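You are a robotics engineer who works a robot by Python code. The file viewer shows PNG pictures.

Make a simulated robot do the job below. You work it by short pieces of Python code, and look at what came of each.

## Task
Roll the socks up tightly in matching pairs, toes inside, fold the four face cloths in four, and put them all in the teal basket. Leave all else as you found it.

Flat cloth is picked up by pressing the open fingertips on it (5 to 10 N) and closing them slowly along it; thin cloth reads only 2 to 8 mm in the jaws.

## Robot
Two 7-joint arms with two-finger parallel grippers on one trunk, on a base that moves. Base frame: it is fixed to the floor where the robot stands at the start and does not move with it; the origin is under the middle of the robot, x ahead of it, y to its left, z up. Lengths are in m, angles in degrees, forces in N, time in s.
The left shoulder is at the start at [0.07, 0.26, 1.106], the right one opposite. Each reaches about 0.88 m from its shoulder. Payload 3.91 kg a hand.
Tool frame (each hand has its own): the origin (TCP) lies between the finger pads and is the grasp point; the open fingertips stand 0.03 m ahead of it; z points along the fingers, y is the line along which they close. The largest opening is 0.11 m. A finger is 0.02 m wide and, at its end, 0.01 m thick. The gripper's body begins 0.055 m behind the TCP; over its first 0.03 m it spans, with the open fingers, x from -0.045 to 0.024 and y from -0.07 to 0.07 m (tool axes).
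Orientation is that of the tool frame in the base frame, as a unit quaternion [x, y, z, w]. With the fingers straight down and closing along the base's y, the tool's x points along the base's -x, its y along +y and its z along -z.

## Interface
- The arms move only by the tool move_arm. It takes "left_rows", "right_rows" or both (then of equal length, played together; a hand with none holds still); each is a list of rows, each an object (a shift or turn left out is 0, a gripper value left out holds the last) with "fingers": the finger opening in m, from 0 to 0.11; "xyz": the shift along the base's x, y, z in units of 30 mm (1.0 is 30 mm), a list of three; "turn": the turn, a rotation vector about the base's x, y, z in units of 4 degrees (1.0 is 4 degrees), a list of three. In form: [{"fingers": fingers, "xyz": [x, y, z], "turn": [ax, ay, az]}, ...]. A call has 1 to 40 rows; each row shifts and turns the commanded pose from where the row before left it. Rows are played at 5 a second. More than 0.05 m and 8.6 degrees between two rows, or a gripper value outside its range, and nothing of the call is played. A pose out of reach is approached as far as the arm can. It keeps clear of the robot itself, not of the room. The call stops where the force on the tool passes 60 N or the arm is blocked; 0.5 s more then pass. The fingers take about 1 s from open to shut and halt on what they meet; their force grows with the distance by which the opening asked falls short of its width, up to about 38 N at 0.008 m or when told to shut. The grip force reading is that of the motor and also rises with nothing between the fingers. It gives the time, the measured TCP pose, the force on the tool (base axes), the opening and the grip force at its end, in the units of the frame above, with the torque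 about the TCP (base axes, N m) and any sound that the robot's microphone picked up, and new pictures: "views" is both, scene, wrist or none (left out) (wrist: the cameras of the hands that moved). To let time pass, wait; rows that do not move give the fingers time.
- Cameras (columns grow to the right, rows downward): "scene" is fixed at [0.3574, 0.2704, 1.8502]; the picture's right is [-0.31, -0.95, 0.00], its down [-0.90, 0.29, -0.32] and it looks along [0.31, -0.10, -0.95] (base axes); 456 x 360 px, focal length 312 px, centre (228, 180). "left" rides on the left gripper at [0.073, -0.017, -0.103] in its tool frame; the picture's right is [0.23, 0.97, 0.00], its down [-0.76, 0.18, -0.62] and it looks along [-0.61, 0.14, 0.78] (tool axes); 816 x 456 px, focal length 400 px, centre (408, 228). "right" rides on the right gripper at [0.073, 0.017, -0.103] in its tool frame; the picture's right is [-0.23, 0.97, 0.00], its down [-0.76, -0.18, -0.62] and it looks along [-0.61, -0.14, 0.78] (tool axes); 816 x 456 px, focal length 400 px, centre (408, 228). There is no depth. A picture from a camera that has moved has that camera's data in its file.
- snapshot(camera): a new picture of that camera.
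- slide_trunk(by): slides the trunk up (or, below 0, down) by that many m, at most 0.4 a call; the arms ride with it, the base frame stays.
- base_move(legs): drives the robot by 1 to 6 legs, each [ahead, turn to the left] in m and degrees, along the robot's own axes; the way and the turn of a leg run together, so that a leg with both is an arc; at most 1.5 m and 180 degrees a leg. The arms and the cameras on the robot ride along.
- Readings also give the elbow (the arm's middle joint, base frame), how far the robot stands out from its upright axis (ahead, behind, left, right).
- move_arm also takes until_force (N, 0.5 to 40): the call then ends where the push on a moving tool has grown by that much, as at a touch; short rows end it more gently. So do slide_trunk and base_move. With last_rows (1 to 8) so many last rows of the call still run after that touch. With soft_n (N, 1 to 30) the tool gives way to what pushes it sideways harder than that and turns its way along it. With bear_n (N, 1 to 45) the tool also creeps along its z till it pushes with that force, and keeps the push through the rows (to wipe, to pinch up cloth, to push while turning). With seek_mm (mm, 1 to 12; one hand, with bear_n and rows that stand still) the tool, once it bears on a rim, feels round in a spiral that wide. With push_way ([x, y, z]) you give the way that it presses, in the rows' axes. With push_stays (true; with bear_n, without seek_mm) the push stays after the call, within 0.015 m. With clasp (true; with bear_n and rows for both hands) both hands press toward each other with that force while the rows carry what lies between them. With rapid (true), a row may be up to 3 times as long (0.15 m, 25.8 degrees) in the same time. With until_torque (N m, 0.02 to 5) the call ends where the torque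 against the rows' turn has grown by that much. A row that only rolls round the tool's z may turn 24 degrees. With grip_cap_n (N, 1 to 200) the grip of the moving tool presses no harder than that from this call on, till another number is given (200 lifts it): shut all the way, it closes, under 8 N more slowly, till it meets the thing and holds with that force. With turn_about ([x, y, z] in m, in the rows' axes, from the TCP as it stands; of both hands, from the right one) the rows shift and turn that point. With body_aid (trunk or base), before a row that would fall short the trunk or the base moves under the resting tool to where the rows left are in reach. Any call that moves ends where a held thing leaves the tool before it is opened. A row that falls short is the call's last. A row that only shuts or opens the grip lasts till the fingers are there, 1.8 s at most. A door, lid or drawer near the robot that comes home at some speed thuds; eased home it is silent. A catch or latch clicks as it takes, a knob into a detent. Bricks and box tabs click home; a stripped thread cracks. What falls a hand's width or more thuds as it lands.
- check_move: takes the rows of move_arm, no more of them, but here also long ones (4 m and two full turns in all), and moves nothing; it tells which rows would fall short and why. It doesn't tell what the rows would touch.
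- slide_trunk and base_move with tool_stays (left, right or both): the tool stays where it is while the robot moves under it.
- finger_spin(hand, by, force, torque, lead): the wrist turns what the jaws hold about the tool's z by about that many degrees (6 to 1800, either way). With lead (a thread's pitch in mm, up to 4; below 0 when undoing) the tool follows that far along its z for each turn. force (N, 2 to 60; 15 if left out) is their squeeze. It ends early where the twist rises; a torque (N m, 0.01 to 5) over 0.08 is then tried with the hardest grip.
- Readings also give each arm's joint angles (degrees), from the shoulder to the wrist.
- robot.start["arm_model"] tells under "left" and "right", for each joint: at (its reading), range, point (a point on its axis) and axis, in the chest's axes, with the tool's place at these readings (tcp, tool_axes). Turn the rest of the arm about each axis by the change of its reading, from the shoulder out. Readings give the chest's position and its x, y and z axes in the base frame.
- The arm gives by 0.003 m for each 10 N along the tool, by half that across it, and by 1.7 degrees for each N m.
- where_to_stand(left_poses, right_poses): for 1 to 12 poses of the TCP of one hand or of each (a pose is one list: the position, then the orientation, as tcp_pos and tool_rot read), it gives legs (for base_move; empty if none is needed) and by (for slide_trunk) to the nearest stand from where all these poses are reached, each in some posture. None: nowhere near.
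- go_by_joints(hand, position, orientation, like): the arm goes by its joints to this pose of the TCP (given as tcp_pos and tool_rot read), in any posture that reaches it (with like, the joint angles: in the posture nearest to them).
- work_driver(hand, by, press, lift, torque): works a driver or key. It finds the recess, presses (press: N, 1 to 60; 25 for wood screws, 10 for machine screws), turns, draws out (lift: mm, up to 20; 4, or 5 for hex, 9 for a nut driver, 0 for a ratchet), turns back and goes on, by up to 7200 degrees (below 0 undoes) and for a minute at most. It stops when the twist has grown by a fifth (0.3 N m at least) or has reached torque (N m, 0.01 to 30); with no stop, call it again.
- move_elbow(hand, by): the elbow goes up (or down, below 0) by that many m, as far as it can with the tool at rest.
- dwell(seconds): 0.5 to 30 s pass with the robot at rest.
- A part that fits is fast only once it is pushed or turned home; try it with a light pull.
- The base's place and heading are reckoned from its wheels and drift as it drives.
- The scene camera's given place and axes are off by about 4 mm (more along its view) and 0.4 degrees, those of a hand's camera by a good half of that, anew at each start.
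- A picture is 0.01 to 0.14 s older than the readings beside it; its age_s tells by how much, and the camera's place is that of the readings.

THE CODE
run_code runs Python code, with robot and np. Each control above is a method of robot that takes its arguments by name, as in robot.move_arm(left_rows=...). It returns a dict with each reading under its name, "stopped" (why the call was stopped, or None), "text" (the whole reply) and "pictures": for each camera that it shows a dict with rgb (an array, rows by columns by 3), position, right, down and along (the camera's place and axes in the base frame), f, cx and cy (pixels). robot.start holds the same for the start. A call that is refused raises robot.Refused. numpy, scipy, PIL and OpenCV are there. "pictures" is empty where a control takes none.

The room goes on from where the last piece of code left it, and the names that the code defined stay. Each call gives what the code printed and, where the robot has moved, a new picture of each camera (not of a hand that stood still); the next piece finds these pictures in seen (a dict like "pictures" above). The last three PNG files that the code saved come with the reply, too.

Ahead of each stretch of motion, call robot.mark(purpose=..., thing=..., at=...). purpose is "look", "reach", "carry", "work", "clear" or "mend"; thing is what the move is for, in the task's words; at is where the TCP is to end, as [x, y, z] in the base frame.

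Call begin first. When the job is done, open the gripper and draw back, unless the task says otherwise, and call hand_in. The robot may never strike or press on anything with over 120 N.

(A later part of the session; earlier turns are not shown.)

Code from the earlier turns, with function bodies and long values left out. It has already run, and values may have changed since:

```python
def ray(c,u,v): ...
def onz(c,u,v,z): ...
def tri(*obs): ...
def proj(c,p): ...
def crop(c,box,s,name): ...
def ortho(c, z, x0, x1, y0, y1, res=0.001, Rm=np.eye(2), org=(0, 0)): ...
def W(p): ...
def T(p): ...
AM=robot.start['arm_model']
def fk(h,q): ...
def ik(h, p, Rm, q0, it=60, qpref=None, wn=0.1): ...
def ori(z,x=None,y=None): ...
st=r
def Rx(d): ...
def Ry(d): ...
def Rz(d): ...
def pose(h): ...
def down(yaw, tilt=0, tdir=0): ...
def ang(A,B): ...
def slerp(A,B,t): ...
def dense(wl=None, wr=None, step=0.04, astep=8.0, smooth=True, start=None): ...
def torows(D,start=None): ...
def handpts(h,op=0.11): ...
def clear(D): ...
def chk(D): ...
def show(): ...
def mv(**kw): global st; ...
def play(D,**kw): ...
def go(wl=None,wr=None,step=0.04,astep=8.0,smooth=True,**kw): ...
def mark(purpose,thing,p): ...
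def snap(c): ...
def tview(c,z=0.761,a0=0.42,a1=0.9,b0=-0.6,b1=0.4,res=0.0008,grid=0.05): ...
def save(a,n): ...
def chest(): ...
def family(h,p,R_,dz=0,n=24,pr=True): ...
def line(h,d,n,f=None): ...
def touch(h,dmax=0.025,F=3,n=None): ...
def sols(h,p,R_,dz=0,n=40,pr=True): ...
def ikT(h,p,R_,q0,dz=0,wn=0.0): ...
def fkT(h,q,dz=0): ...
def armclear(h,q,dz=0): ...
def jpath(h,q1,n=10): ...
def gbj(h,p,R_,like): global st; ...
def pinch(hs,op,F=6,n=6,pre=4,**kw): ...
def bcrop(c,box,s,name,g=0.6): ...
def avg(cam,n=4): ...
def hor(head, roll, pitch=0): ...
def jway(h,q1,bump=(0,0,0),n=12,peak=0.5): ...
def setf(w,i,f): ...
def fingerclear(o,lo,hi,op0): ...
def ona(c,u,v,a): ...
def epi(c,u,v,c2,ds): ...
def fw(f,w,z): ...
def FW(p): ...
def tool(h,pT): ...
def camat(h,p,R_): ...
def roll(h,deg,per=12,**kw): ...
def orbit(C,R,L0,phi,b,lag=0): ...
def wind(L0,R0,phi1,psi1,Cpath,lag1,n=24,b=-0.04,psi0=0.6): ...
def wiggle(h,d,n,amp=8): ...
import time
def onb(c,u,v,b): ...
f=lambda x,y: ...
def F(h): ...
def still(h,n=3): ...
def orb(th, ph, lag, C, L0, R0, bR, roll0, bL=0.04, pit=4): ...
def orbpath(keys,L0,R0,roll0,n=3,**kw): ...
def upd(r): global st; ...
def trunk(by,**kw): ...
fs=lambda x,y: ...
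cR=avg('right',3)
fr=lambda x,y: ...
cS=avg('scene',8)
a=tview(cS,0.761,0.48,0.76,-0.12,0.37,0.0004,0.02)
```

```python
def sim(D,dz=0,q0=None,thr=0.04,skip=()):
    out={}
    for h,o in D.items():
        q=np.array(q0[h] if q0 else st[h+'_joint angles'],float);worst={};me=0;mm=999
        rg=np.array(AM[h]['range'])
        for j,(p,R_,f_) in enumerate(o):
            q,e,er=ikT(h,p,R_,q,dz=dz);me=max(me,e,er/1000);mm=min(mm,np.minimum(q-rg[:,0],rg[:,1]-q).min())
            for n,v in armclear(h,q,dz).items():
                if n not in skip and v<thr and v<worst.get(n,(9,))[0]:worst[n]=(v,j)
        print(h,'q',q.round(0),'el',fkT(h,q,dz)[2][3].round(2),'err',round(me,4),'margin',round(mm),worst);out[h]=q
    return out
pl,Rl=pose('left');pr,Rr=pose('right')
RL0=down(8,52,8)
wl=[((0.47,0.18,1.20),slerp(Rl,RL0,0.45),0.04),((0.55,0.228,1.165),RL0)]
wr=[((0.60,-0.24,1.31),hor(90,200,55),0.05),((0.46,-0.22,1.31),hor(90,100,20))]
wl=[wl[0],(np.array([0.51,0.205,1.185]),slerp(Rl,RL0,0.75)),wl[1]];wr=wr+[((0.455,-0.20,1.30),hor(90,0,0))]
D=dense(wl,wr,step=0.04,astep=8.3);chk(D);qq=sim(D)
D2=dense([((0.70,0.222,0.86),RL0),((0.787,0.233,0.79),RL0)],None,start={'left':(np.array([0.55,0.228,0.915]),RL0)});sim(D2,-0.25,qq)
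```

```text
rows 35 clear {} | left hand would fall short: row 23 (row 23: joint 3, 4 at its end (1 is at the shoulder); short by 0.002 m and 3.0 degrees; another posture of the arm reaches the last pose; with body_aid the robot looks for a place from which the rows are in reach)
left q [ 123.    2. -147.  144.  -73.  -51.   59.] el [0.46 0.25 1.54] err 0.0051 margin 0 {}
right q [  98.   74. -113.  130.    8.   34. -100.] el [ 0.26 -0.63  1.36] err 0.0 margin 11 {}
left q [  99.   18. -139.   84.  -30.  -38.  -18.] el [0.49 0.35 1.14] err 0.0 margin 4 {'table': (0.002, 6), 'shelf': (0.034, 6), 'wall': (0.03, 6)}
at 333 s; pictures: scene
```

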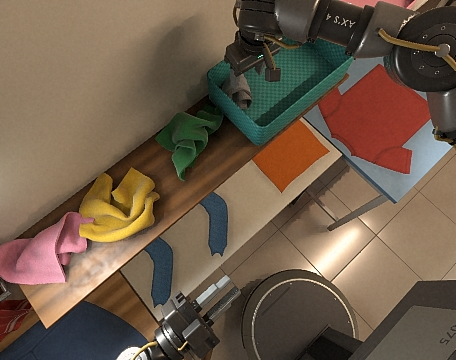

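```python
wr=[((0.62,-0.24,1.30),slerp(Rr,hor(90,100,20),0.45),0.05),((0.49,-0.22,1.31),hor(90,100,20)),((0.455,-0.19,1.30),hor(90,0,0))]
D=dense(None,wr,step=0.04,astep=8.3);chk(D);qq=sim(D)
print();s=sols('left',(0.787,0.233,0.79),RL0,dz=-0.25,n=25)
print();s=sols('left',(0.787,-0.015,0.79),RL0,dz=-0.25,n=25)
print();s=sols('left',(0.53,0.25,1.07),down(8,75,8),dz=-0.25,n=25)
print();s=sols('left',(0.53,0.03,1.07),down(0,75,0),dz=-0.25,n=25)
```

```text
rows 34 clear {} | every row is in reach
right q [  99.   72. -114.  131.    9.   32. -100.] el [ 0.27 -0.62  1.37] err 0.0 margin 11 {}

   [ 32.  -1. -11.  85.  25. -64. 172.] elbow [0.35 0.24 0.8 ] margin 0
   [  32.    6.  -18.   85.   16.  -66. -171.] elbow [0.36 0.28 0.8 ] margin 1
   [ 33. -14.   5.  84.  35. -58. 145.] elbow [0.36 0.16 0.81] margin 9
   [  36.   16.  -29.   86.   -2.  -67. -141.] elbow [0.37 0.34 0.82] margin 31
   [ 37. -22.  18.  83.  37. -53. 129.] elbow [0.36 0.11 0.84] margin 1
   [  39.   20.  -33.   86.  -10.  -67. -129.] elbow [0.38 0.36 0.84] margin 43
   [  42.   23.  -38.   85.  -16.  -66. -118.] elbow [0.38 0.38 0.86] margin 46
   [  46.   26.  -45.   85.  -23.  -65. -106.] elbow [0.39 0.4  0.88] margin 49
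   [ 52.  29. -54.  84. -29. -62. -92.] elbow [0.41 0.41 0.91] margin 52
   [ 66.  32. -77.  84. -36. -56. -68.] elbow [0.44 0.43 0.97] margin 48
   [  86.   28. -112.   84.  -36.  -46.  -39.] elbow [0.47 0.4  1.07] margin 35
   [ 101.   14. -147.   85.  -27.  -36.  -12.] elbow [0.5  0.33 1.15] margin 0

   [  46.  -12.  -50.   59.   40.  -65. -161.] elbow [0.41 0.15 0.87] margin 11
   [ 42. -23. -30.  56.  51. -50. 172.] elbow [0.38 0.09 0.87] margin 0
   [  55.   -2.  -65.   64.    2.  -73. -112.] elbow [0.45 0.21 0.9 ] margin 21
   [ 62.  -0. -71.  63. -24. -71. -82.] elbow [0.47 0.22 0.94] margin 23
   [ 67.  -1. -78.  60. -37. -67. -65.] elbow [0.48 0.21 0.97] margin 22
   [ 72.  -2. -86.  58. -45. -61. -51.] elbow [0.49 0.2  0.99] margin 21
at 333 s; pictures: scene
```

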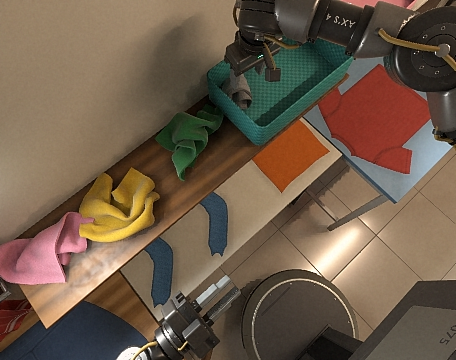

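```python
mark('clear','gray sock roll',(0.455,-0.19,1.05))
r=play(D);trunk(-0.25);show()
q1=[62,32,-70,84,-35,-58,-74]
pl,Rl=pose('left')
pC=np.array([0.787,0.233,0.79]);pre=np.array([0.725,0.226,0.86])
q1,e,er=ikT('left',pre,RL0,q1);print(q1.round(0),e)
wl=jway('left',q1,n=10)
for p_,R_,_ in wl:print(p_.round(3),R_[:,2].round(2),R_[:,0].round(2))
setf(wl,0,0.04)
D=dense(wl,None,step=0.04,astep=8.3);chk(D);sim(D)
```

```text
> ["right joints allow a turn about the tool's z of: [270.0, -70.0]"]
  > ['trunk travel left (down, up): [-0.616, 0.324]']
left p [0.4347 0.1258 0.9601] z [-0.   -1.   -0.07] x [ 0.54  0.05 -0.84] op 0.0204 gf 0.2 F [-0.2 -2.1  0.8] q [70.8, 66.7, -94.9, 132.1, -1.7, 23.5, 33.2] el [0.3  0.58 1.05]
right p [ 0.456  -0.1896  1.0497] z [0.01 1.   0.  ] x [ 0. -0.  1.] op 0.05 gf 0.1 F [ 0.6 -0.2 -1.1] q [99.5, 71.8, -115.3, 131.0, 9.1, 31.8, -99.6] el [ 0.27 -0.62  1.12]
t 344.0 chest z 1.1074 stopped None []
[ 58.  30. -48. 100. -78. -70. -49.] 5.396300654998293e-16
[0.475 0.118 0.931] [ 0.1  -0.97 -0.21] [ 0.65  0.22 -0.73]
[0.515 0.115 0.905] [ 0.21 -0.92 -0.34] [ 0.73  0.38 -0.57]
[0.554 0.118 0.884] [ 0.33 -0.83 -0.45] [ 0.78  0.5  -0.37]
[0.591 0.126 0.869] [ 0.43 -0.73 -0.53] [ 0.79  0.59 -0.16]
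[0.625 0.138 0.858] [ 0.53 -0.6  -0.6 ] [0.78 0.62 0.07]
[0.655 0.153 0.852] [ 0.62 -0.46 -0.64] [0.74 0.61 0.28]
[0.68  0.171 0.85 ] [ 0.68 -0.31 -0.66] [0.7  0.54 0.47]
[0.7   0.189 0.851] [ 0.73 -0.17 -0.66] [0.66 0.42 0.63]
[0.715 0.208 0.855] [ 0.76 -0.02 -0.64] [0.63 0.26 0.73]
[0.725 0.226 0.86 ] [ 0.78  0.11 -0.62] [0.61 0.09 0.79]
rows 17 clear {} | every row is in reach
left q [  96.   31. -113.  103.  -56.  -50.  -17.] el [0.47 0.42 1.13] err 0.0 margin 14 {}
at 344 s; pictures: scene, right, left
```

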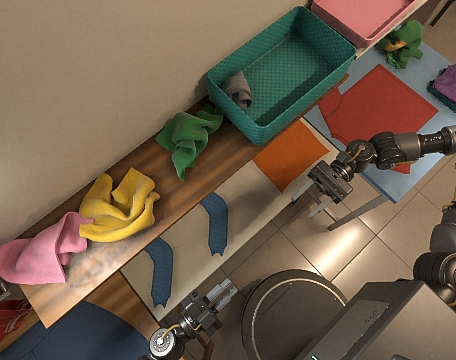

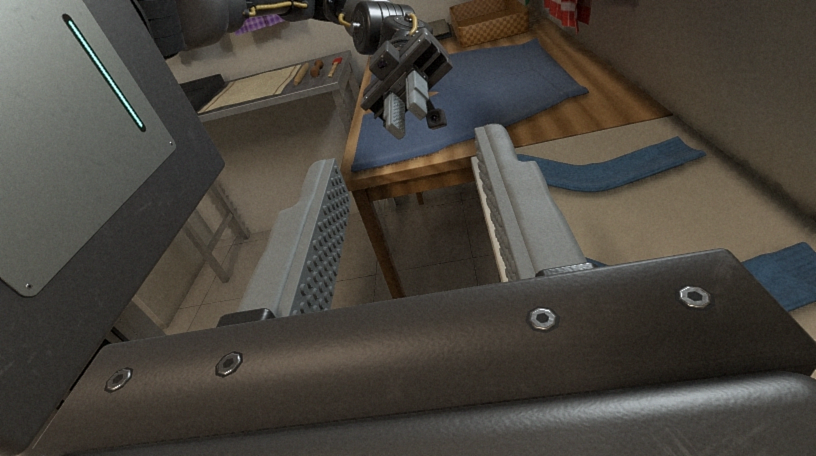

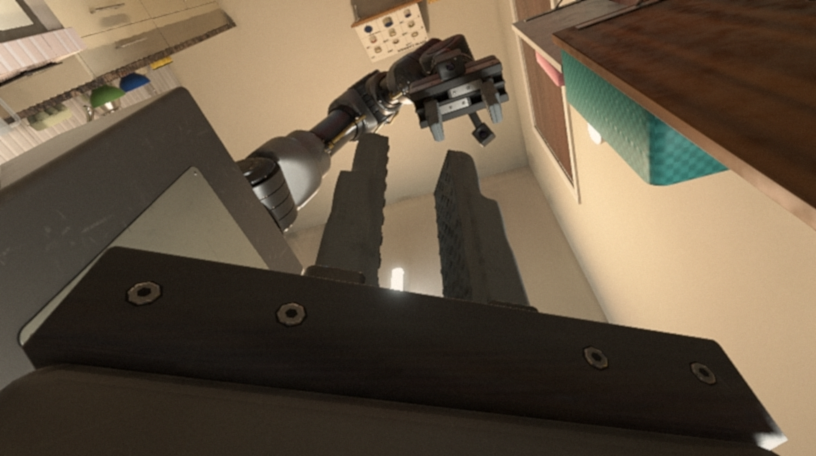

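```python
mark('reach','left blue sock cuff',pC)
r=play(D);show()
cL=avg('left',3);a=tview(cL,0.762,0.66,0.87,0.12,0.34,0.00025,0.02);save((255*(a/255.)**0.6).astype(np.uint8),'l.png')
cR=avg('right',3);a=tview(cR,0.762,0.66,0.87,-0.1,0.34,0.0005,0.02);save((255*(a/255.)**0.6).astype(np.uint8),'r.png')
```

```text
> ["left joints allow a turn about the tool's z of: [170.0, -360.0]"]
left p [0.7252 0.226  0.8597] z [ 0.78  0.12 -0.62] x [0.61 0.09 0.79] op 0.0405 gf 0.1 F [0.3 1.6 1.5] q [96.4, 30.4, -112.8, 102.6, -57.2, -49.5, -16.3] el [0.47 0.42 1.13]
right p [ 0.4561 -0.1895  1.0491] z [0.01 1.   0.  ] x [ 0. -0.  1.] op 0.05 gf 0.1 F [ 0.7 -0.3 -1.2] q [99.7, 71.9, -115.3, 131.0, 9.1, 31.8, -99.4] el [ 0.27 -0.62  1.12]
t 347.9 chest z 1.1057 stopped None []
at 348 s; pictures: scene, left, l.png, r.png
```

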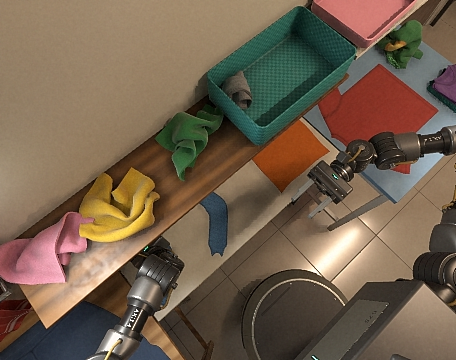

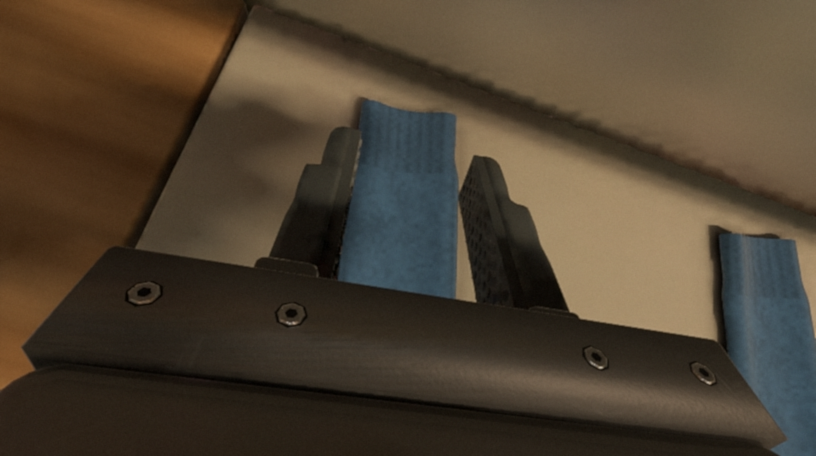

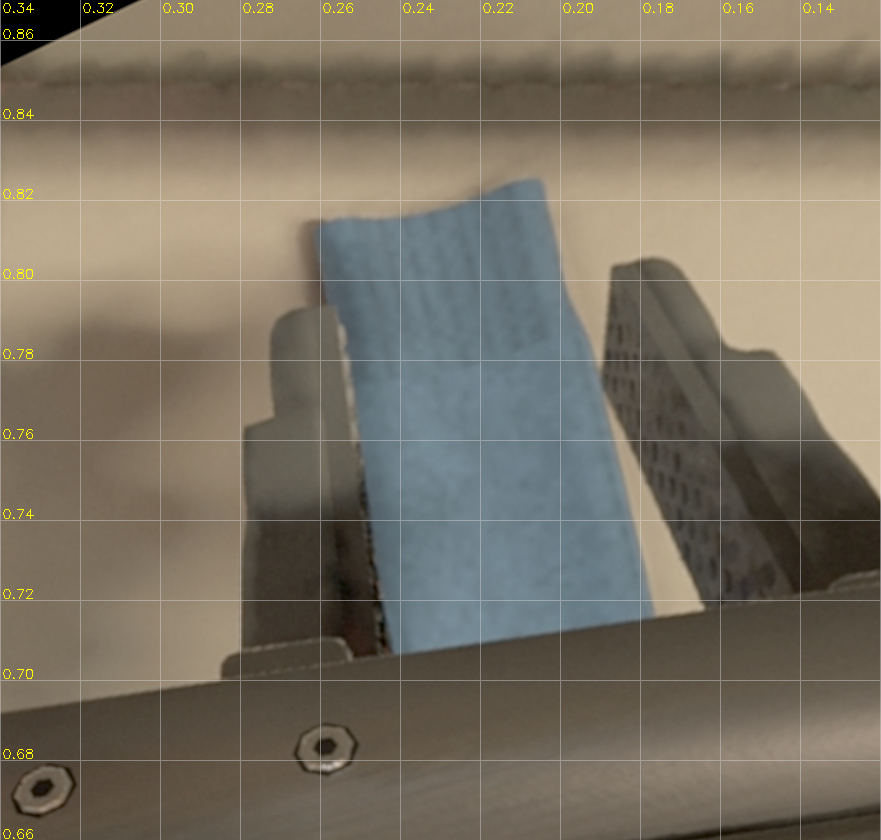

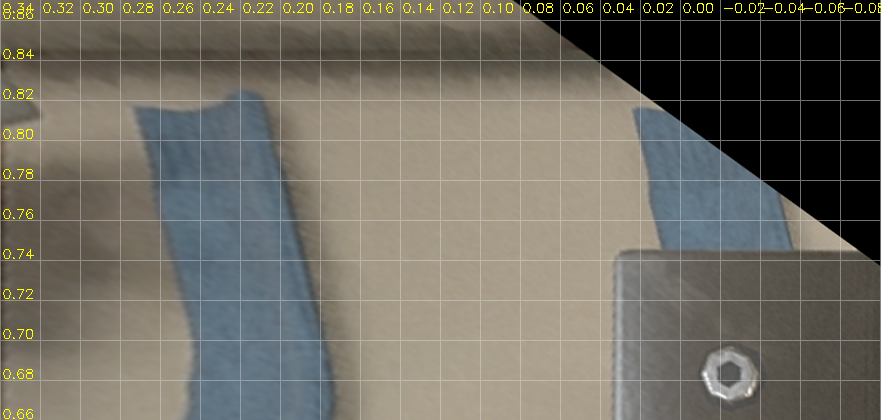

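```python
RL0=down(10,52,10);pC=np.array([0.778,0.2265,0.7925])
D=dense([((0.768,0.2255,0.812),RL0,0.034),(pC,RL0)],None,step=0.025);chk(D);sim(D)
r=play(D)
r=pinch(('left',),0.034,F=6,n=5,pre=3);show()
cL=avg('left',2);bcrop(cL,(250,50,600,320),3,'l.png',0.55)
```

```text
rows 4 clear {} | every row is in reach
left q [  89.   26. -117.   85.  -40.  -46.  -30.] el [0.48 0.39 1.09] err 0.0 margin 30 {'table': (0.004, 3), 'wall': (0.039, 3)}
  > ["left joints allow a turn about the tool's z of: [160.0, -360.0]"]
  > ["left joints allow a turn about the tool's z of: [160.0, -360.0]"]
left p [0.778  0.2267 0.7888] z [ 0.78  0.13 -0.61] x [0.6  0.11 0.79] op 0.0031 gf 37.9 F [0.6 2.1 5.6] q [89.1, 25.7, -117.7, 85.2, -38.5, -46.4, -29.7] el [0.48 0.39 1.08]
right p [ 0.4551 -0.1899  1.0494] z [0.01 1.   0.  ] x [ 0. -0.  1.] op 0.05 gf 0.1 F [ 0.6 -0.5 -1.2] q [99.9, 72.0, -115.1, 131.2, 9.0, 31.8, -99.2] el [ 0.27 -0.62  1.12]
t 352.4 chest z 1.1041 stopped None []
at 352 s; pictures: scene, left, l.png
```

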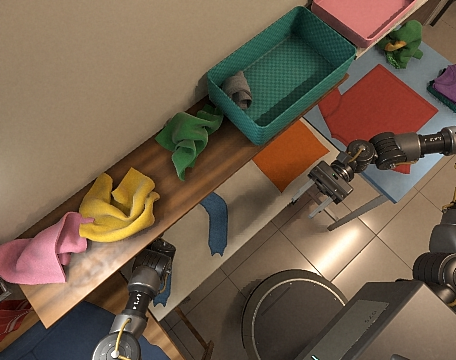

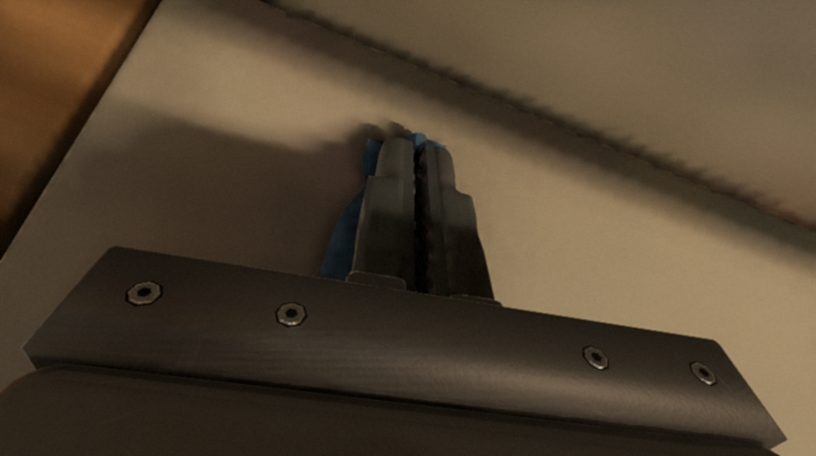

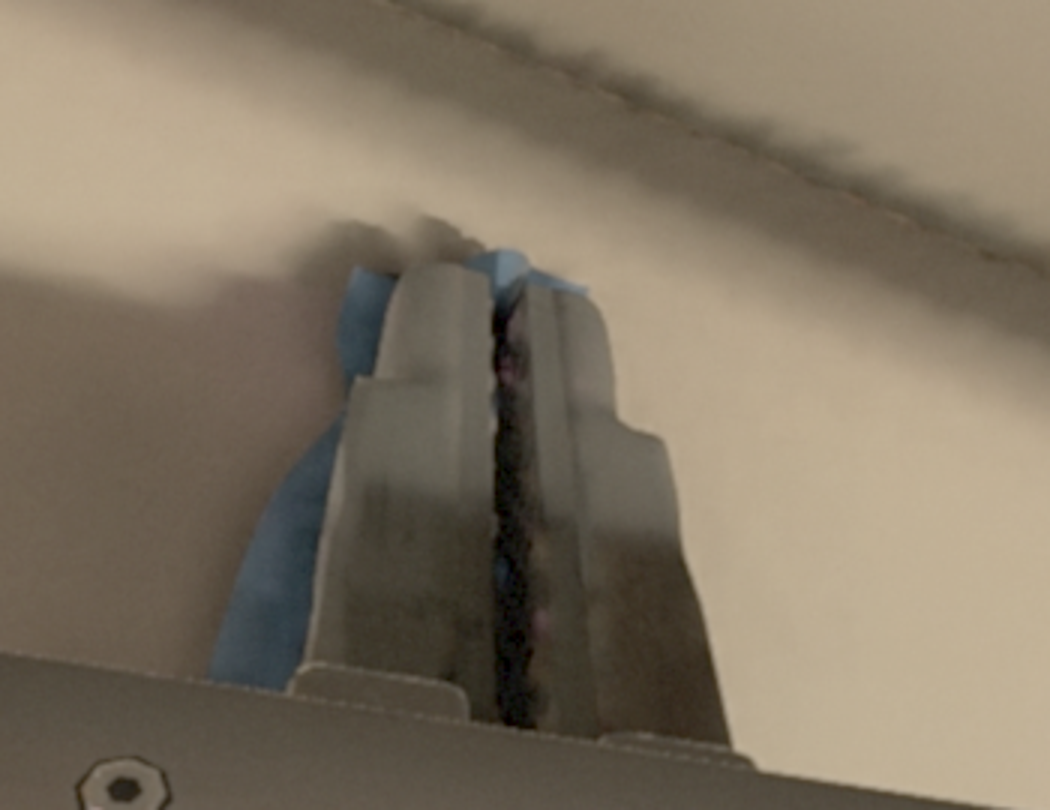

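```python
wl=[((0.765,0.226,0.82),RL0),((0.68,0.228,0.895),down(8,52,8)),((0.60,0.235,0.975),down(5,42,5)),((0.55,0.22,1.07),down(0,27,0)),((0.54,0.15,1.095),down(-4,22,-8)),((0.535,0.06,1.095),down(-6,22,-14)),((0.535,0.035,1.09),down(-6,22,-15))]
D=dense(wl,None,step=0.028,astep=6);chk(D);qq=sim(D)
wl2=[((0.55,0.025,1.04),down(-4,28,-12)),((0.61,0.0,0.965),down(0,42,-6)),((0.69,-0.015,0.885),down(6,52,4)),((0.778,-0.02,0.80),down(10,52,10))]
D2=dense(wl2,None,step=0.025,start={'left':wl[-1]});sim(D2,0,qq);print(clear(D2))
```

```text
rows 20 clear {('left', 'shelf'): (0.002, 7)} | every row is in reach
left q [129.  12. -92. 112. -80.  15.   7.] el [0.42 0.3  1.34] err 0.0 margin 0 {'table': (0.025, 0), 'shelf': (0.002, 7)}
Traceback (most recent call last):
  File "code128", line 5, in <module>
    D2=dense(wl2,None,step=0.025,start={'left':wl[-1]});sim(D2,0,qq);print(clear(D2))
  File "code8", line 33, in dense
    o.append([K[h][i][0]*(1-u)+K[h][i+1][0]*u,slerp(K[h][i][1],K[h][i+1][1],u),f])
              ~~~~~~~~~~^^~~~~
TypeError: can't multiply sequence by non-int of type 'numpy.float64'
at 352 s; pictures: scene
```

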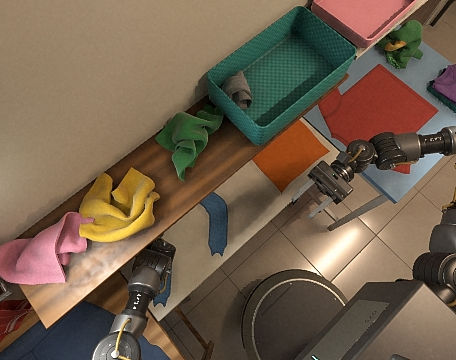

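```python
wl=[((0.765,0.226,0.815),RL0),((0.68,0.22,0.865),down(8,54,8)),((0.595,0.205,0.935),down(2,52,0)),((0.545,0.17,1.03),down(-4,40,-8)),((0.53,0.11,1.09),down(-6,32,-12)),((0.535,0.055,1.09),down(-8,34,-12)),((0.535,0.035,1.085),down(-8,36,-12))]
D=dense(wl,None,step=0.028,astep=6);chk(D);qq=sim(D)
wl2=[((0.56,0.025,1.035),down(-6,50,-8)),((0.615,0.003,0.975),down(0,63,-2)),((0.69,-0.015,0.89),down(6,60,5)),((0.778,-0.02,0.80),down(10,52,10))]
D2=dense(wl2,None,step=0.025,start={'left':(np.array(wl[-1][0]),wl[-1][1])});sim(D2,0,qq);print(clear(D2))
```

```text
rows 19 clear {} | every row is in reach
left q [132.  12. -96. 124. -76.   1.  16.] el [0.41 0.29 1.36] err 0.0 margin 0 {'table': (0.022, 0)}
left q [  93.  -17. -134.   57.  -54.  -27.    2.] el [0.48 0.12 1.1 ] err 0.0 margin 0 {'shelf': (0.024, 7), 'table': (0.012, 15), 'wall': (0.039, 15)}
{('left', 'shelf'): (0.024, 7)}
at 352 s; pictures: scene
```

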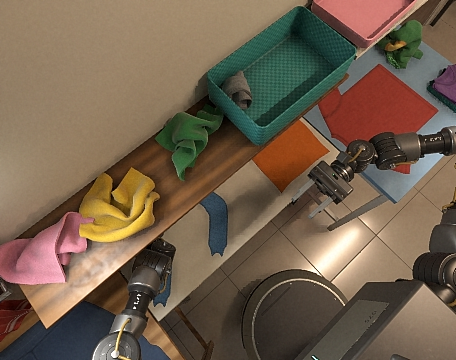

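```python
mark('carry','left blue sock',(0.778,-0.02,0.795))
r=play(D);show()
time.sleep(2.0)
cR=snap('right');bcrop(cR,(380,0,816,300),2.6,'r.png',0.55)
cL=snap('left');bcrop(cL,(200,0,650,320),2.4,'l.png',0.55)
cS=avg('scene',3);bcrop(cS,(170,180,290,290),8,'s.png',0.7)
```

```text
> ["left joints allow a turn about the tool's z of: [190.0, -150.0]"]
left p [0.5351 0.0357 1.0826] z [ 0.57 -0.12 -0.81] x [ 0.8  -0.1   0.58] op 0.0031 gf 37.8 F [0.6 1.2 1.3] q [139.4, 10.1, -105.4, 124.0, -65.3, 1.8, 17.1] el [0.38 0.29 1.39]
right p [ 0.4555 -0.189   1.0494] z [ 0.01  1.   -0.  ] x [0. 0. 1.] op 0.05 gf 0.0 F [ 0.7 -0.2 -1.2] q [99.9, 72.0, -115.1, 131.2, 9.0, 31.8, -99.1] el [ 0.27 -0.62  1.12]
t 356.9 chest z 1.104 stopped None []
at 360 s; pictures: scene, left, r.png, l.png, s.png
```

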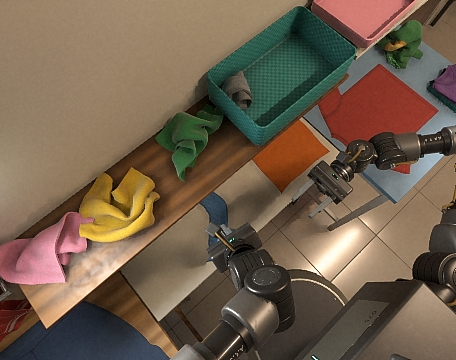

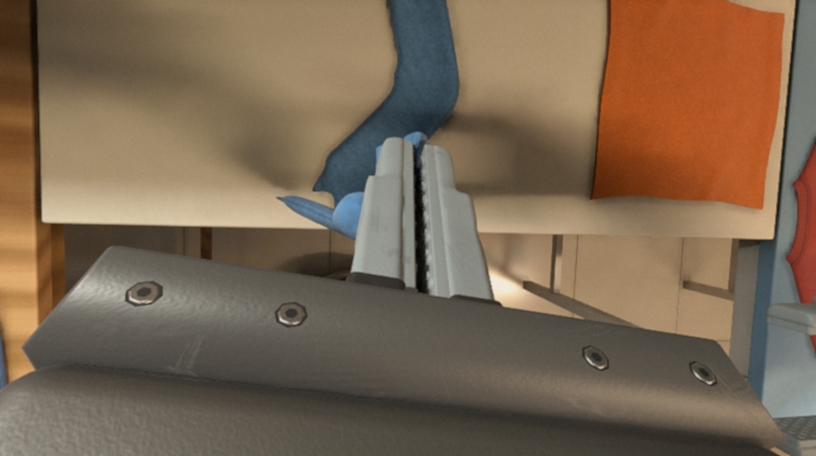

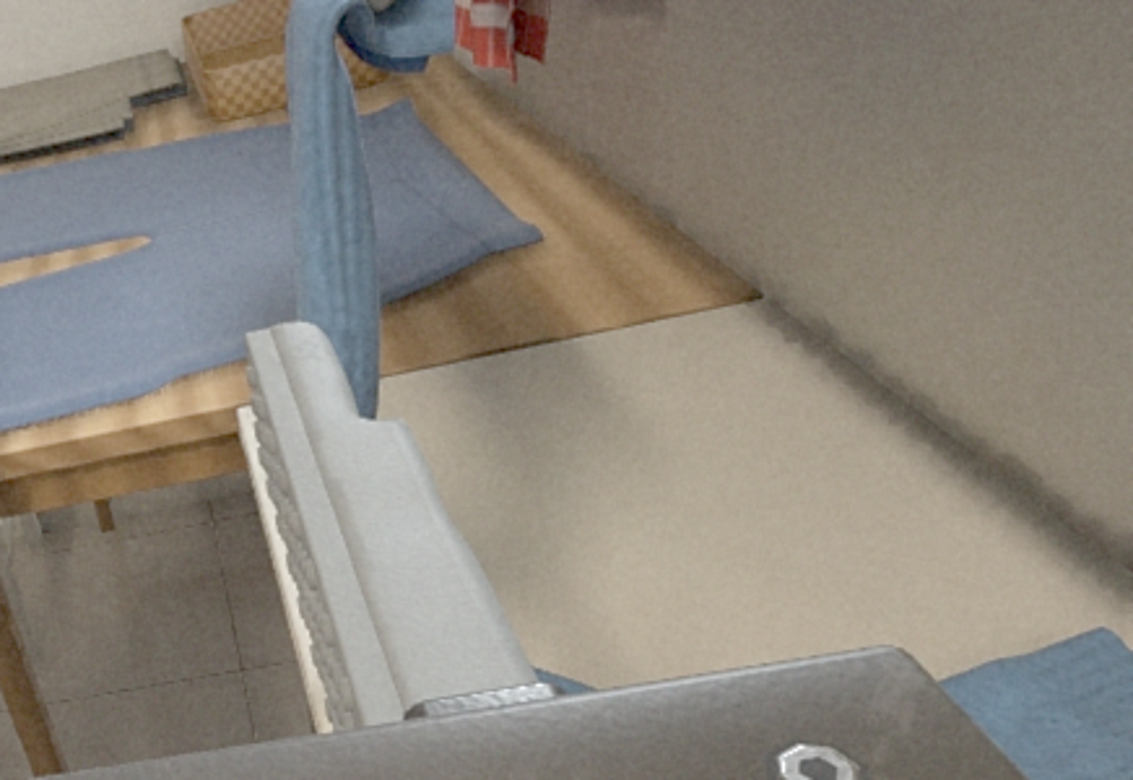

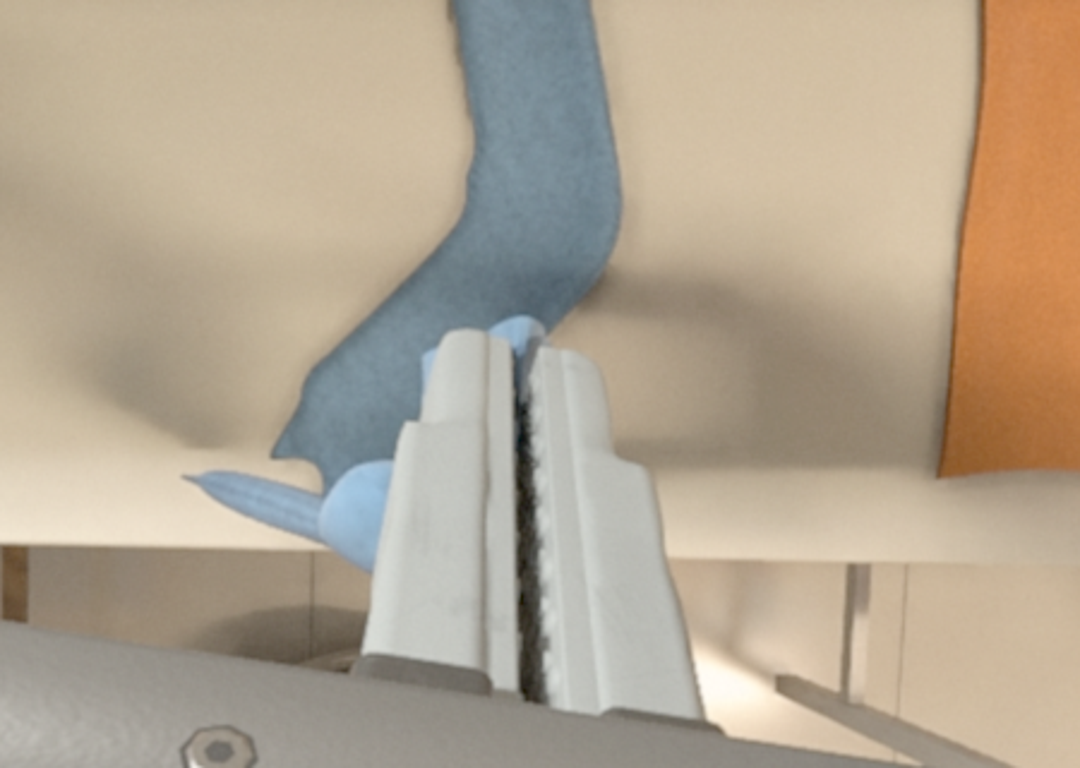

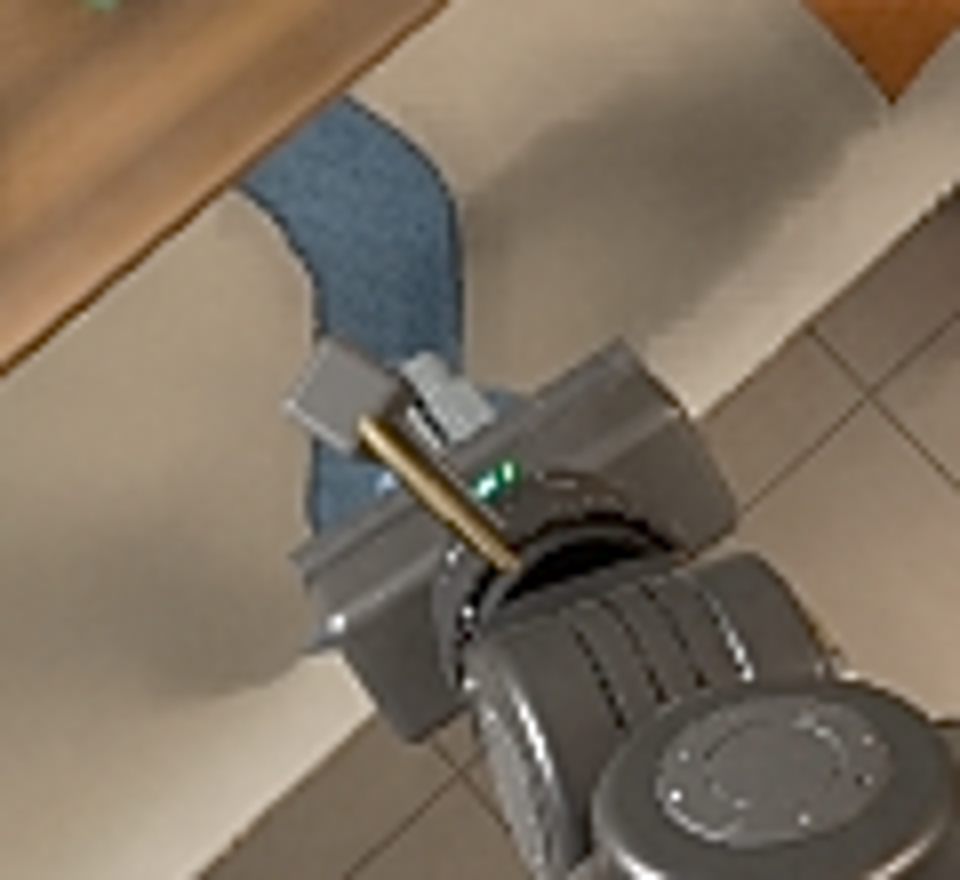

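```python
cL=avg('left',2);cS=avg('scene',3)
p,e=tri((cS,208.1,261),(cL,277,197));print(T(p).round(3),e)
for z in (0.80,0.83,0.86):print(z,T(onz(cL,277,197,z)).round(3),T(onz(cL,333,219,z+0.05)).round(3))
print('lower prongs',T(onz(cL,313,190,0.762)).round(3),T(onz(cL,459,90,0.762)).round(3))
a=tview(cL,0.762,0.46,0.80,-0.12,0.18,0.00035,0.02);save((255*(a/255.)**0.6).astype(np.uint8),'l.png')
for uv in [(500,5),(510,60),(523,130),(495,110)]:print([onb(cR,*uv,b).round(3) for b in (0.0,0.03)])
```

```text
[0.535 0.105 0.859] [0.0041, 0.0041]
0.8 [0.539 0.116 0.8  ] [0.521 0.061 0.85 ]
0.83 [0.539 0.112 0.83 ] [0.522 0.061 0.88 ]
0.86 [0.539 0.107 0.86 ] [0.524 0.06  0.91 ]
lower prongs [0.548 0.084 0.762] [ 0.667 -0.075  0.762]
[array([0.52 , 0.   , 1.061]), array([0.525, 0.03 , 1.055])]
[array([0.524, 0.   , 1.025]), array([0.53 , 0.03 , 1.015])]
[array([0.53, 0.  , 0.97]), array([0.536, 0.03 , 0.954])]
[array([0.51 , 0.   , 0.991]), array([0.514, 0.03 , 0.978])]
at 363 s; pictures: l.png
```

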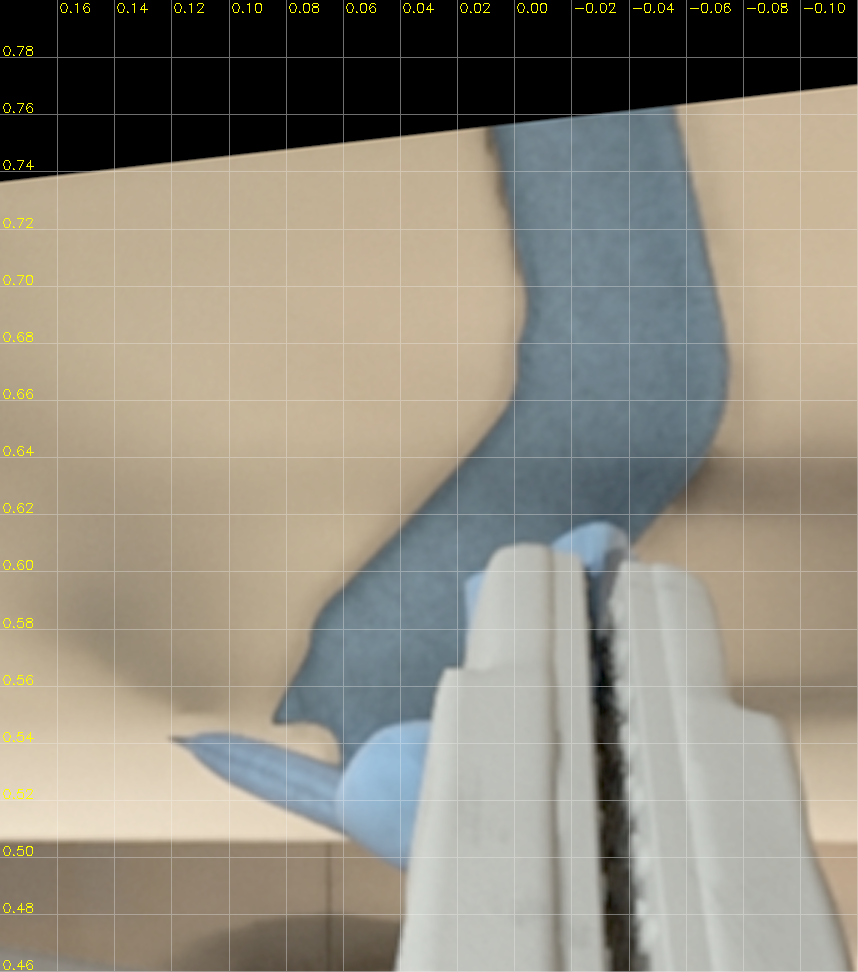

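```python
def tip2tcp(p,R_): return np.array(p)-R_@np.array([-0.01,0,0.03])
K=[((0.538,0.012,1.040),down(4,38,0)),((0.545,0.009,1.018),down(4,42,2)),((0.585,0.003,0.985),down(5,54,3)),((0.64,-0.004,0.932),down(6,63,5)),((0.715,-0.013,0.853),down(8,58,8)),((0.775,-0.018,0.792),down(10,52,10)),((0.793,-0.0195,0.776),down(10,52,10))]
wl=[(tip2tcp(p,R_),R_) for p,R_ in K]
Da=dense(wl[:1],None,step=0.008,astep=3);Da['left']+=[Da['left'][-1]]*2
Db=dense(wl[1:],None,step=0.02,astep=5,start={'left':wl[0]})
D={'left':Da['left']+Db['left']};chk(D);sim(D)
```

```text
rows 26 clear {} | every row is in reach
left q [  97.  -22. -144.   59.  -50.  -19.   11.] el [0.47 0.09 1.12] err 0.0 margin 1 {'shelf': (0.032, 16), 'table': (0.014, 25)}
at 364 s; pictures: scene
```

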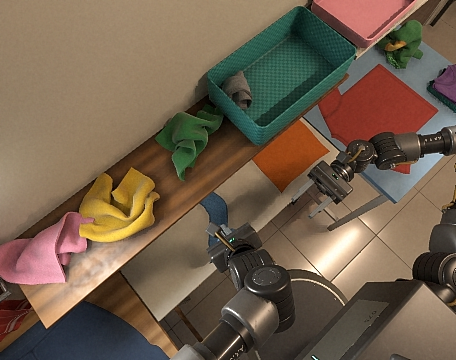

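```python
r=play(D);show()
cL=avg('left',2);bcrop(cL,(250,50,600,320),3,'l.png',0.55)
cR=avg('right',2);bcrop(cR,(400,80,816,330),2.8,'r.png',0.55)
cS=avg('scene',4);a=tview(cS,0.762,0.48,0.76,-0.14,0.16,0.0004,0.02);save((255*(a/255.)**0.7).astype(np.uint8),'s.png')
```

```text
> ["left joints allow a turn about the tool's z of: [180.0, -340.0]"]
left p [ 0.7753 -0.024   0.8022] z [ 0.78  0.13 -0.61] x [0.6  0.11 0.79] op 0.0031 gf 37.9 F [0.6 2.1 1.6] q [89.1, -12.9, -119.8, 56.8, -57.2, -36.9, -8.2] el [0.49 0.14 1.08]
right p [ 0.4556 -0.19    1.0492] z [ 0.  1. -0.] x [0. 0. 1.] op 0.05 gf 0.1 F [ 0.8 -0.1 -1.2] q [99.9, 72.0, -115.1, 131.2, 9.0, 31.8, -99.1] el [ 0.27 -0.62  1.12]
t 369.5 chest z 1.1038 stopped None []
at 370 s; pictures: scene, left, l.png, r.png, s.png
```

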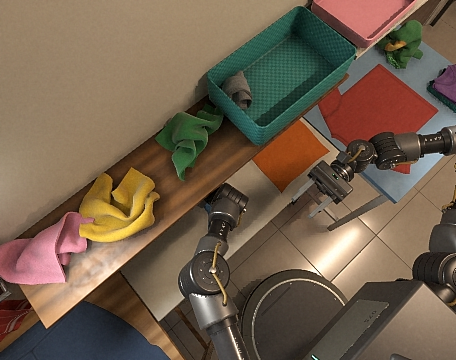

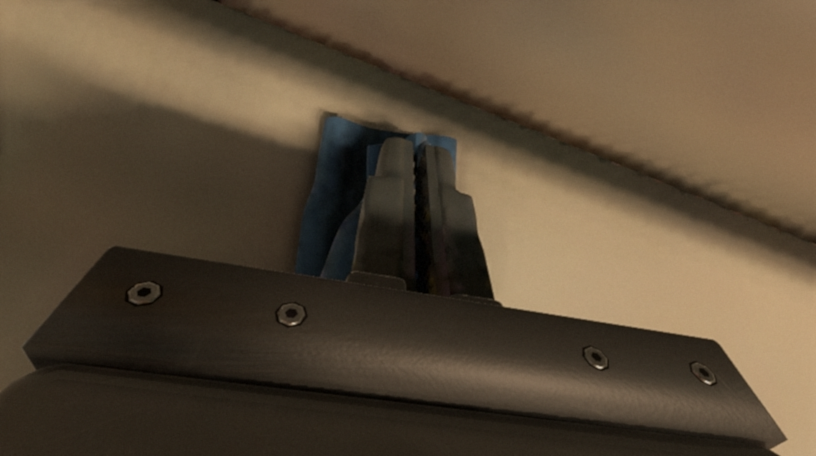

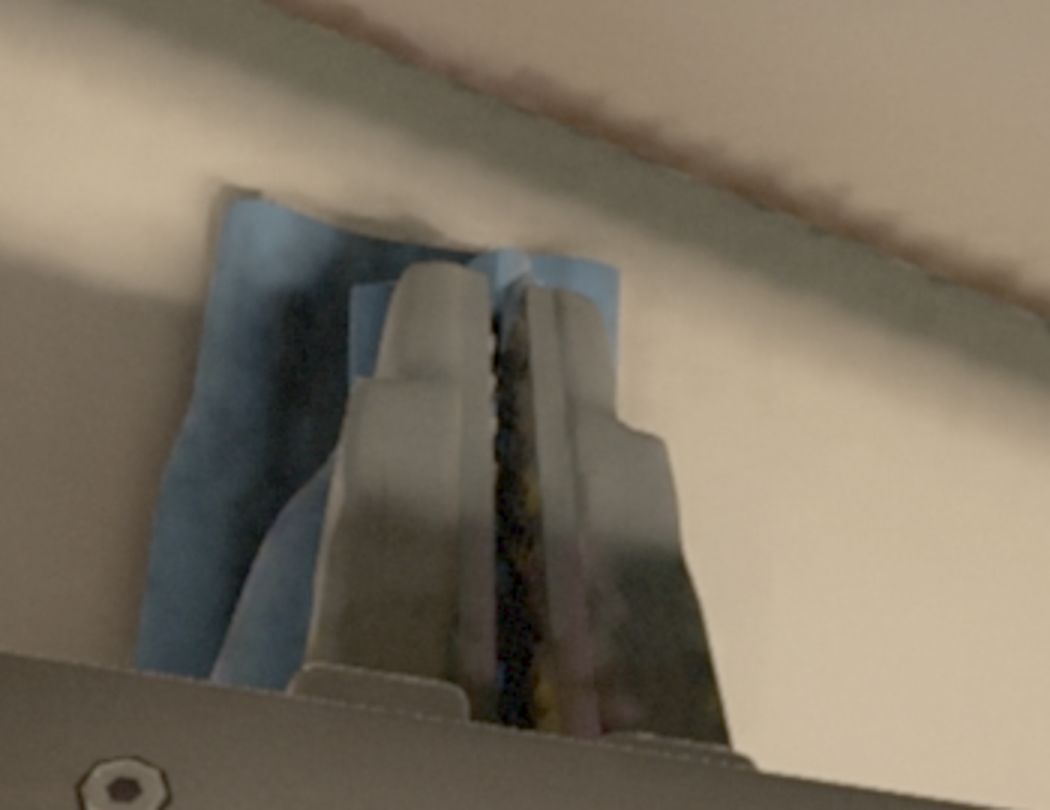

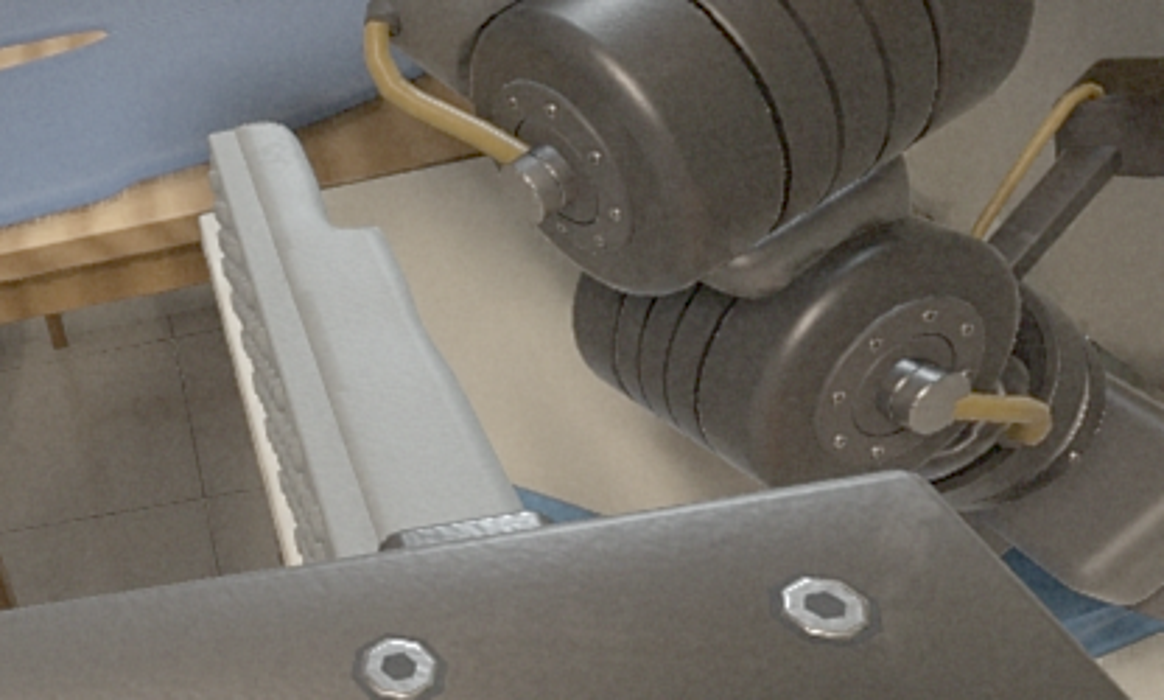

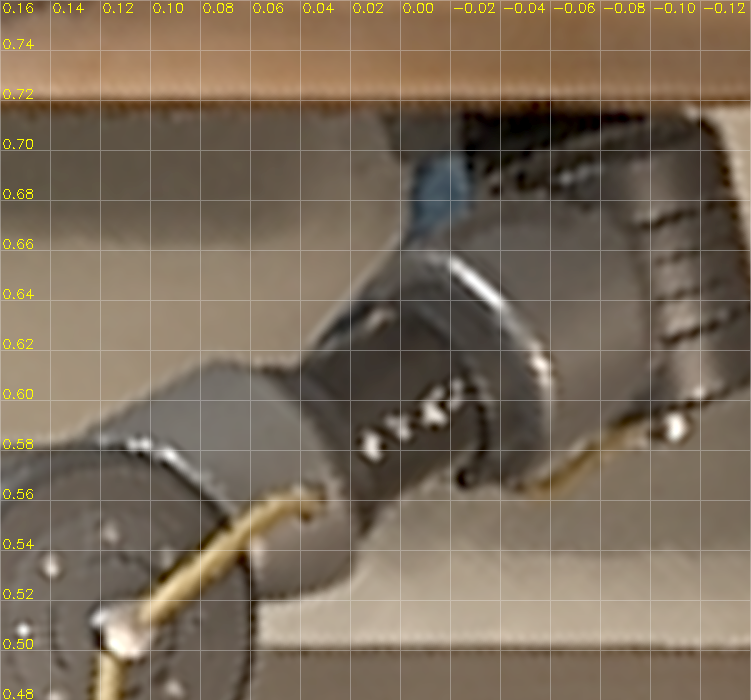

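```python
fl=lambda x,y:(250+x/3,50+y/3)
for uv in [fl(228,203),fl(620,270),fl(137,665),fl(190,400),fl(420,247)]:print(T(onz(cL,*uv,0.764)).round(4))
pl,Rl=pose('left');print('tip',pl+Rl@np.array([-0.01,0,0.03]))
print(T(onz(cL,*fl(352,287),0.777)).round(4),T(onz(cL,*fl(215,680),0.772)).round(4))
```

```text
[0.8142 0.0179 0.764 ]
[ 0.8269 -0.0386  0.764 ]
[0.7489 0.0058 0.764 ]
[0.7848 0.0124 0.764 ]
[ 0.8186 -0.0096  0.764 ]
tip [ 0.7927 -0.021   0.7759]
[ 0.8029 -0.0034  0.777 ] [ 0.7495 -0.0046  0.772 ]
at 370 s; pictures: none, as the robot has not moved
```

```python
p1=tip2tcp((0.796,-0.014,0.768),Rl)
D={'left':[[pl+(p1-pl)*np.array([1,1,0.4]),Rl,None],[p1,Rl,None],[p1,Rl,0.038]]}
r=play(D)
mark('reach','blue socks cuffs',p1)
r=pinch(('left',),0.038,F=7,n=5,pre=3);show()
cL=avg('left',2);bcrop(cL,(250,50,600,320),3,'l.png',0.55)
```

```text
> ["left joints allow a turn about the tool's z of: [180.0, -340.0]"]
  > ["left joints allow a turn about the tool's z of: [180.0, -340.0]"]
left p [ 0.7784 -0.0166  0.7889] z [ 0.78  0.13 -0.61] x [0.6  0.11 0.79] op 0.0051 gf 37.5 F [1.6 1.6 7.8] q [87.0, -11.6, -119.2, 56.1, -54.8, -38.8, -11.0] el [0.49 0.15 1.07]
right p [ 0.455  -0.1899  1.0494] z [0.01 1.   0.  ] x [ 0. -0.  1.] op 0.05 gf 0.0 F [ 0.8 -0.1 -1.4] q [99.8, 71.9, -115.2, 131.1, 9.0, 31.8, -99.3] el [ 0.27 -0.62  1.12]
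t 373.7 chest z 1.1051 stopped None []
at 374 s; pictures: scene, left, l.png
```

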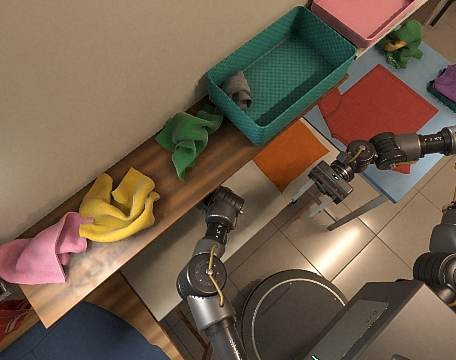

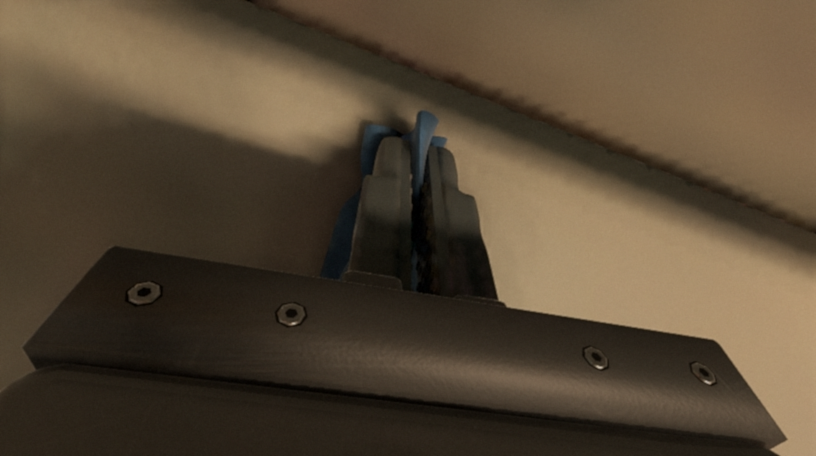

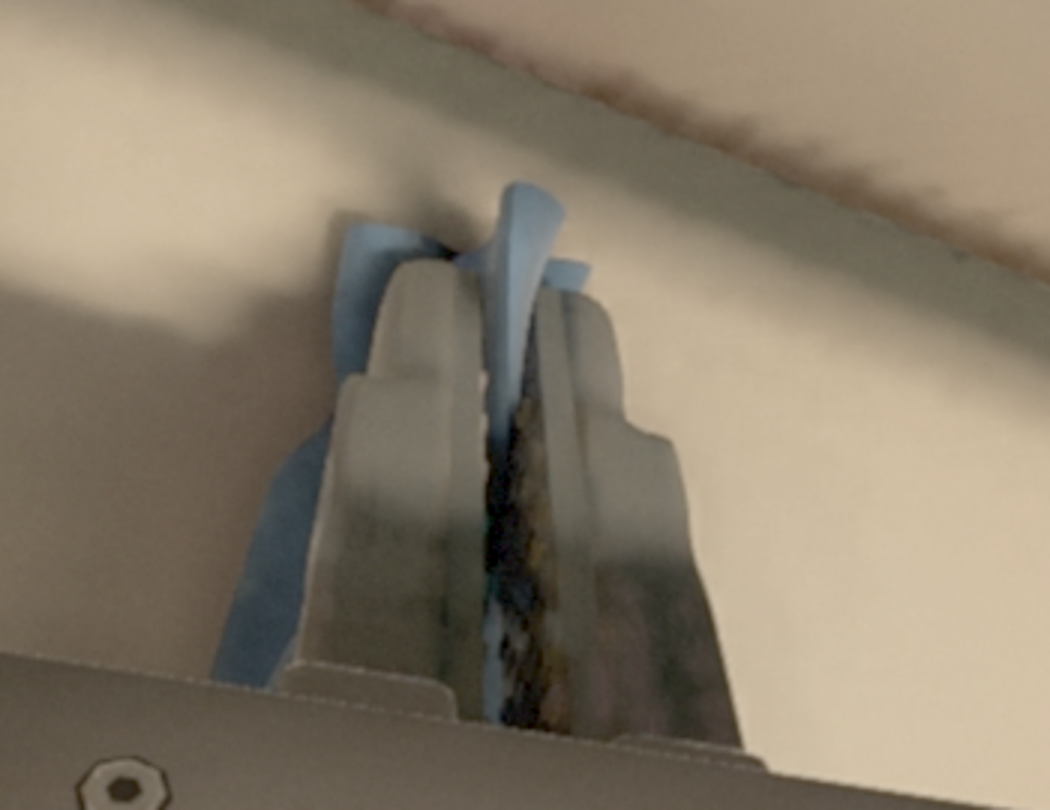

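```python
K=[((0.78,-0.014,0.79),down(10,52,10)),((0.715,-0.008,0.853),down(8,58,8)),((0.635,0.0,0.93),down(8,62,6)),((0.575,0.004,0.995),down(8,52,3)),((0.525,0.002,1.07),down(8,40,0)),((0.492,0.0,1.10),down(8,35,0))]
wl=[(tip2tcp(p,R_),R_) for p,R_ in K]
D=dense(wl,None,step=0.025,astep=5);pe=D['left'][-1];D['left'][-1]=[0.3*D['left'][-2][0]+0.7*pe[0],pe[1],None];D['left']+=[pe]
chk(D);sim(D)
mark('carry','blue socks',wl[-1][0])
r=play(D);show()
time.sleep(2.0)
cR=snap('right');bcrop(cR,(280,0,600,300),3.2,'r.png',0.55)
cL=snap('left');bcrop(cL,(200,60,600,320),2.8,'l.png',0.55)
```

```text
rows 20 clear {} | every row is in reach
left q [144.   2. -93. 120. -78.  15.  37.] el [0.35 0.23 1.41] err 0.0 margin 0 {'table': (0.02, 0), 'shelf': (0.033, 7)}
  > ["left joints allow a turn about the tool's z of: [210.0, -130.0]"]
left p [0.4829 0.0017 1.1277] z [ 0.57  0.01 -0.82] x [0.81 0.14 0.56] op 0.0048 gf 37.3 F [0.9 0.9 1.2] q [149.1, 1.3, -100.1, 120.3, -69.6, 16.5, 37.7] el [0.33 0.23 1.43]
right p [ 0.4555 -0.19    1.0492] z [0.01 1.   0.  ] x [ 0. -0.  1.] op 0.05 gf 0.1 F [ 0.6 -0.5 -1.3] q [99.8, 72.0, -115.2, 131.1, 9.0, 31.8, -99.3] el [ 0.27 -0.62  1.12]
t 378.2 chest z 1.1048 stopped None []
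at 381 s; pictures: scene, left, r.png, l.png
```

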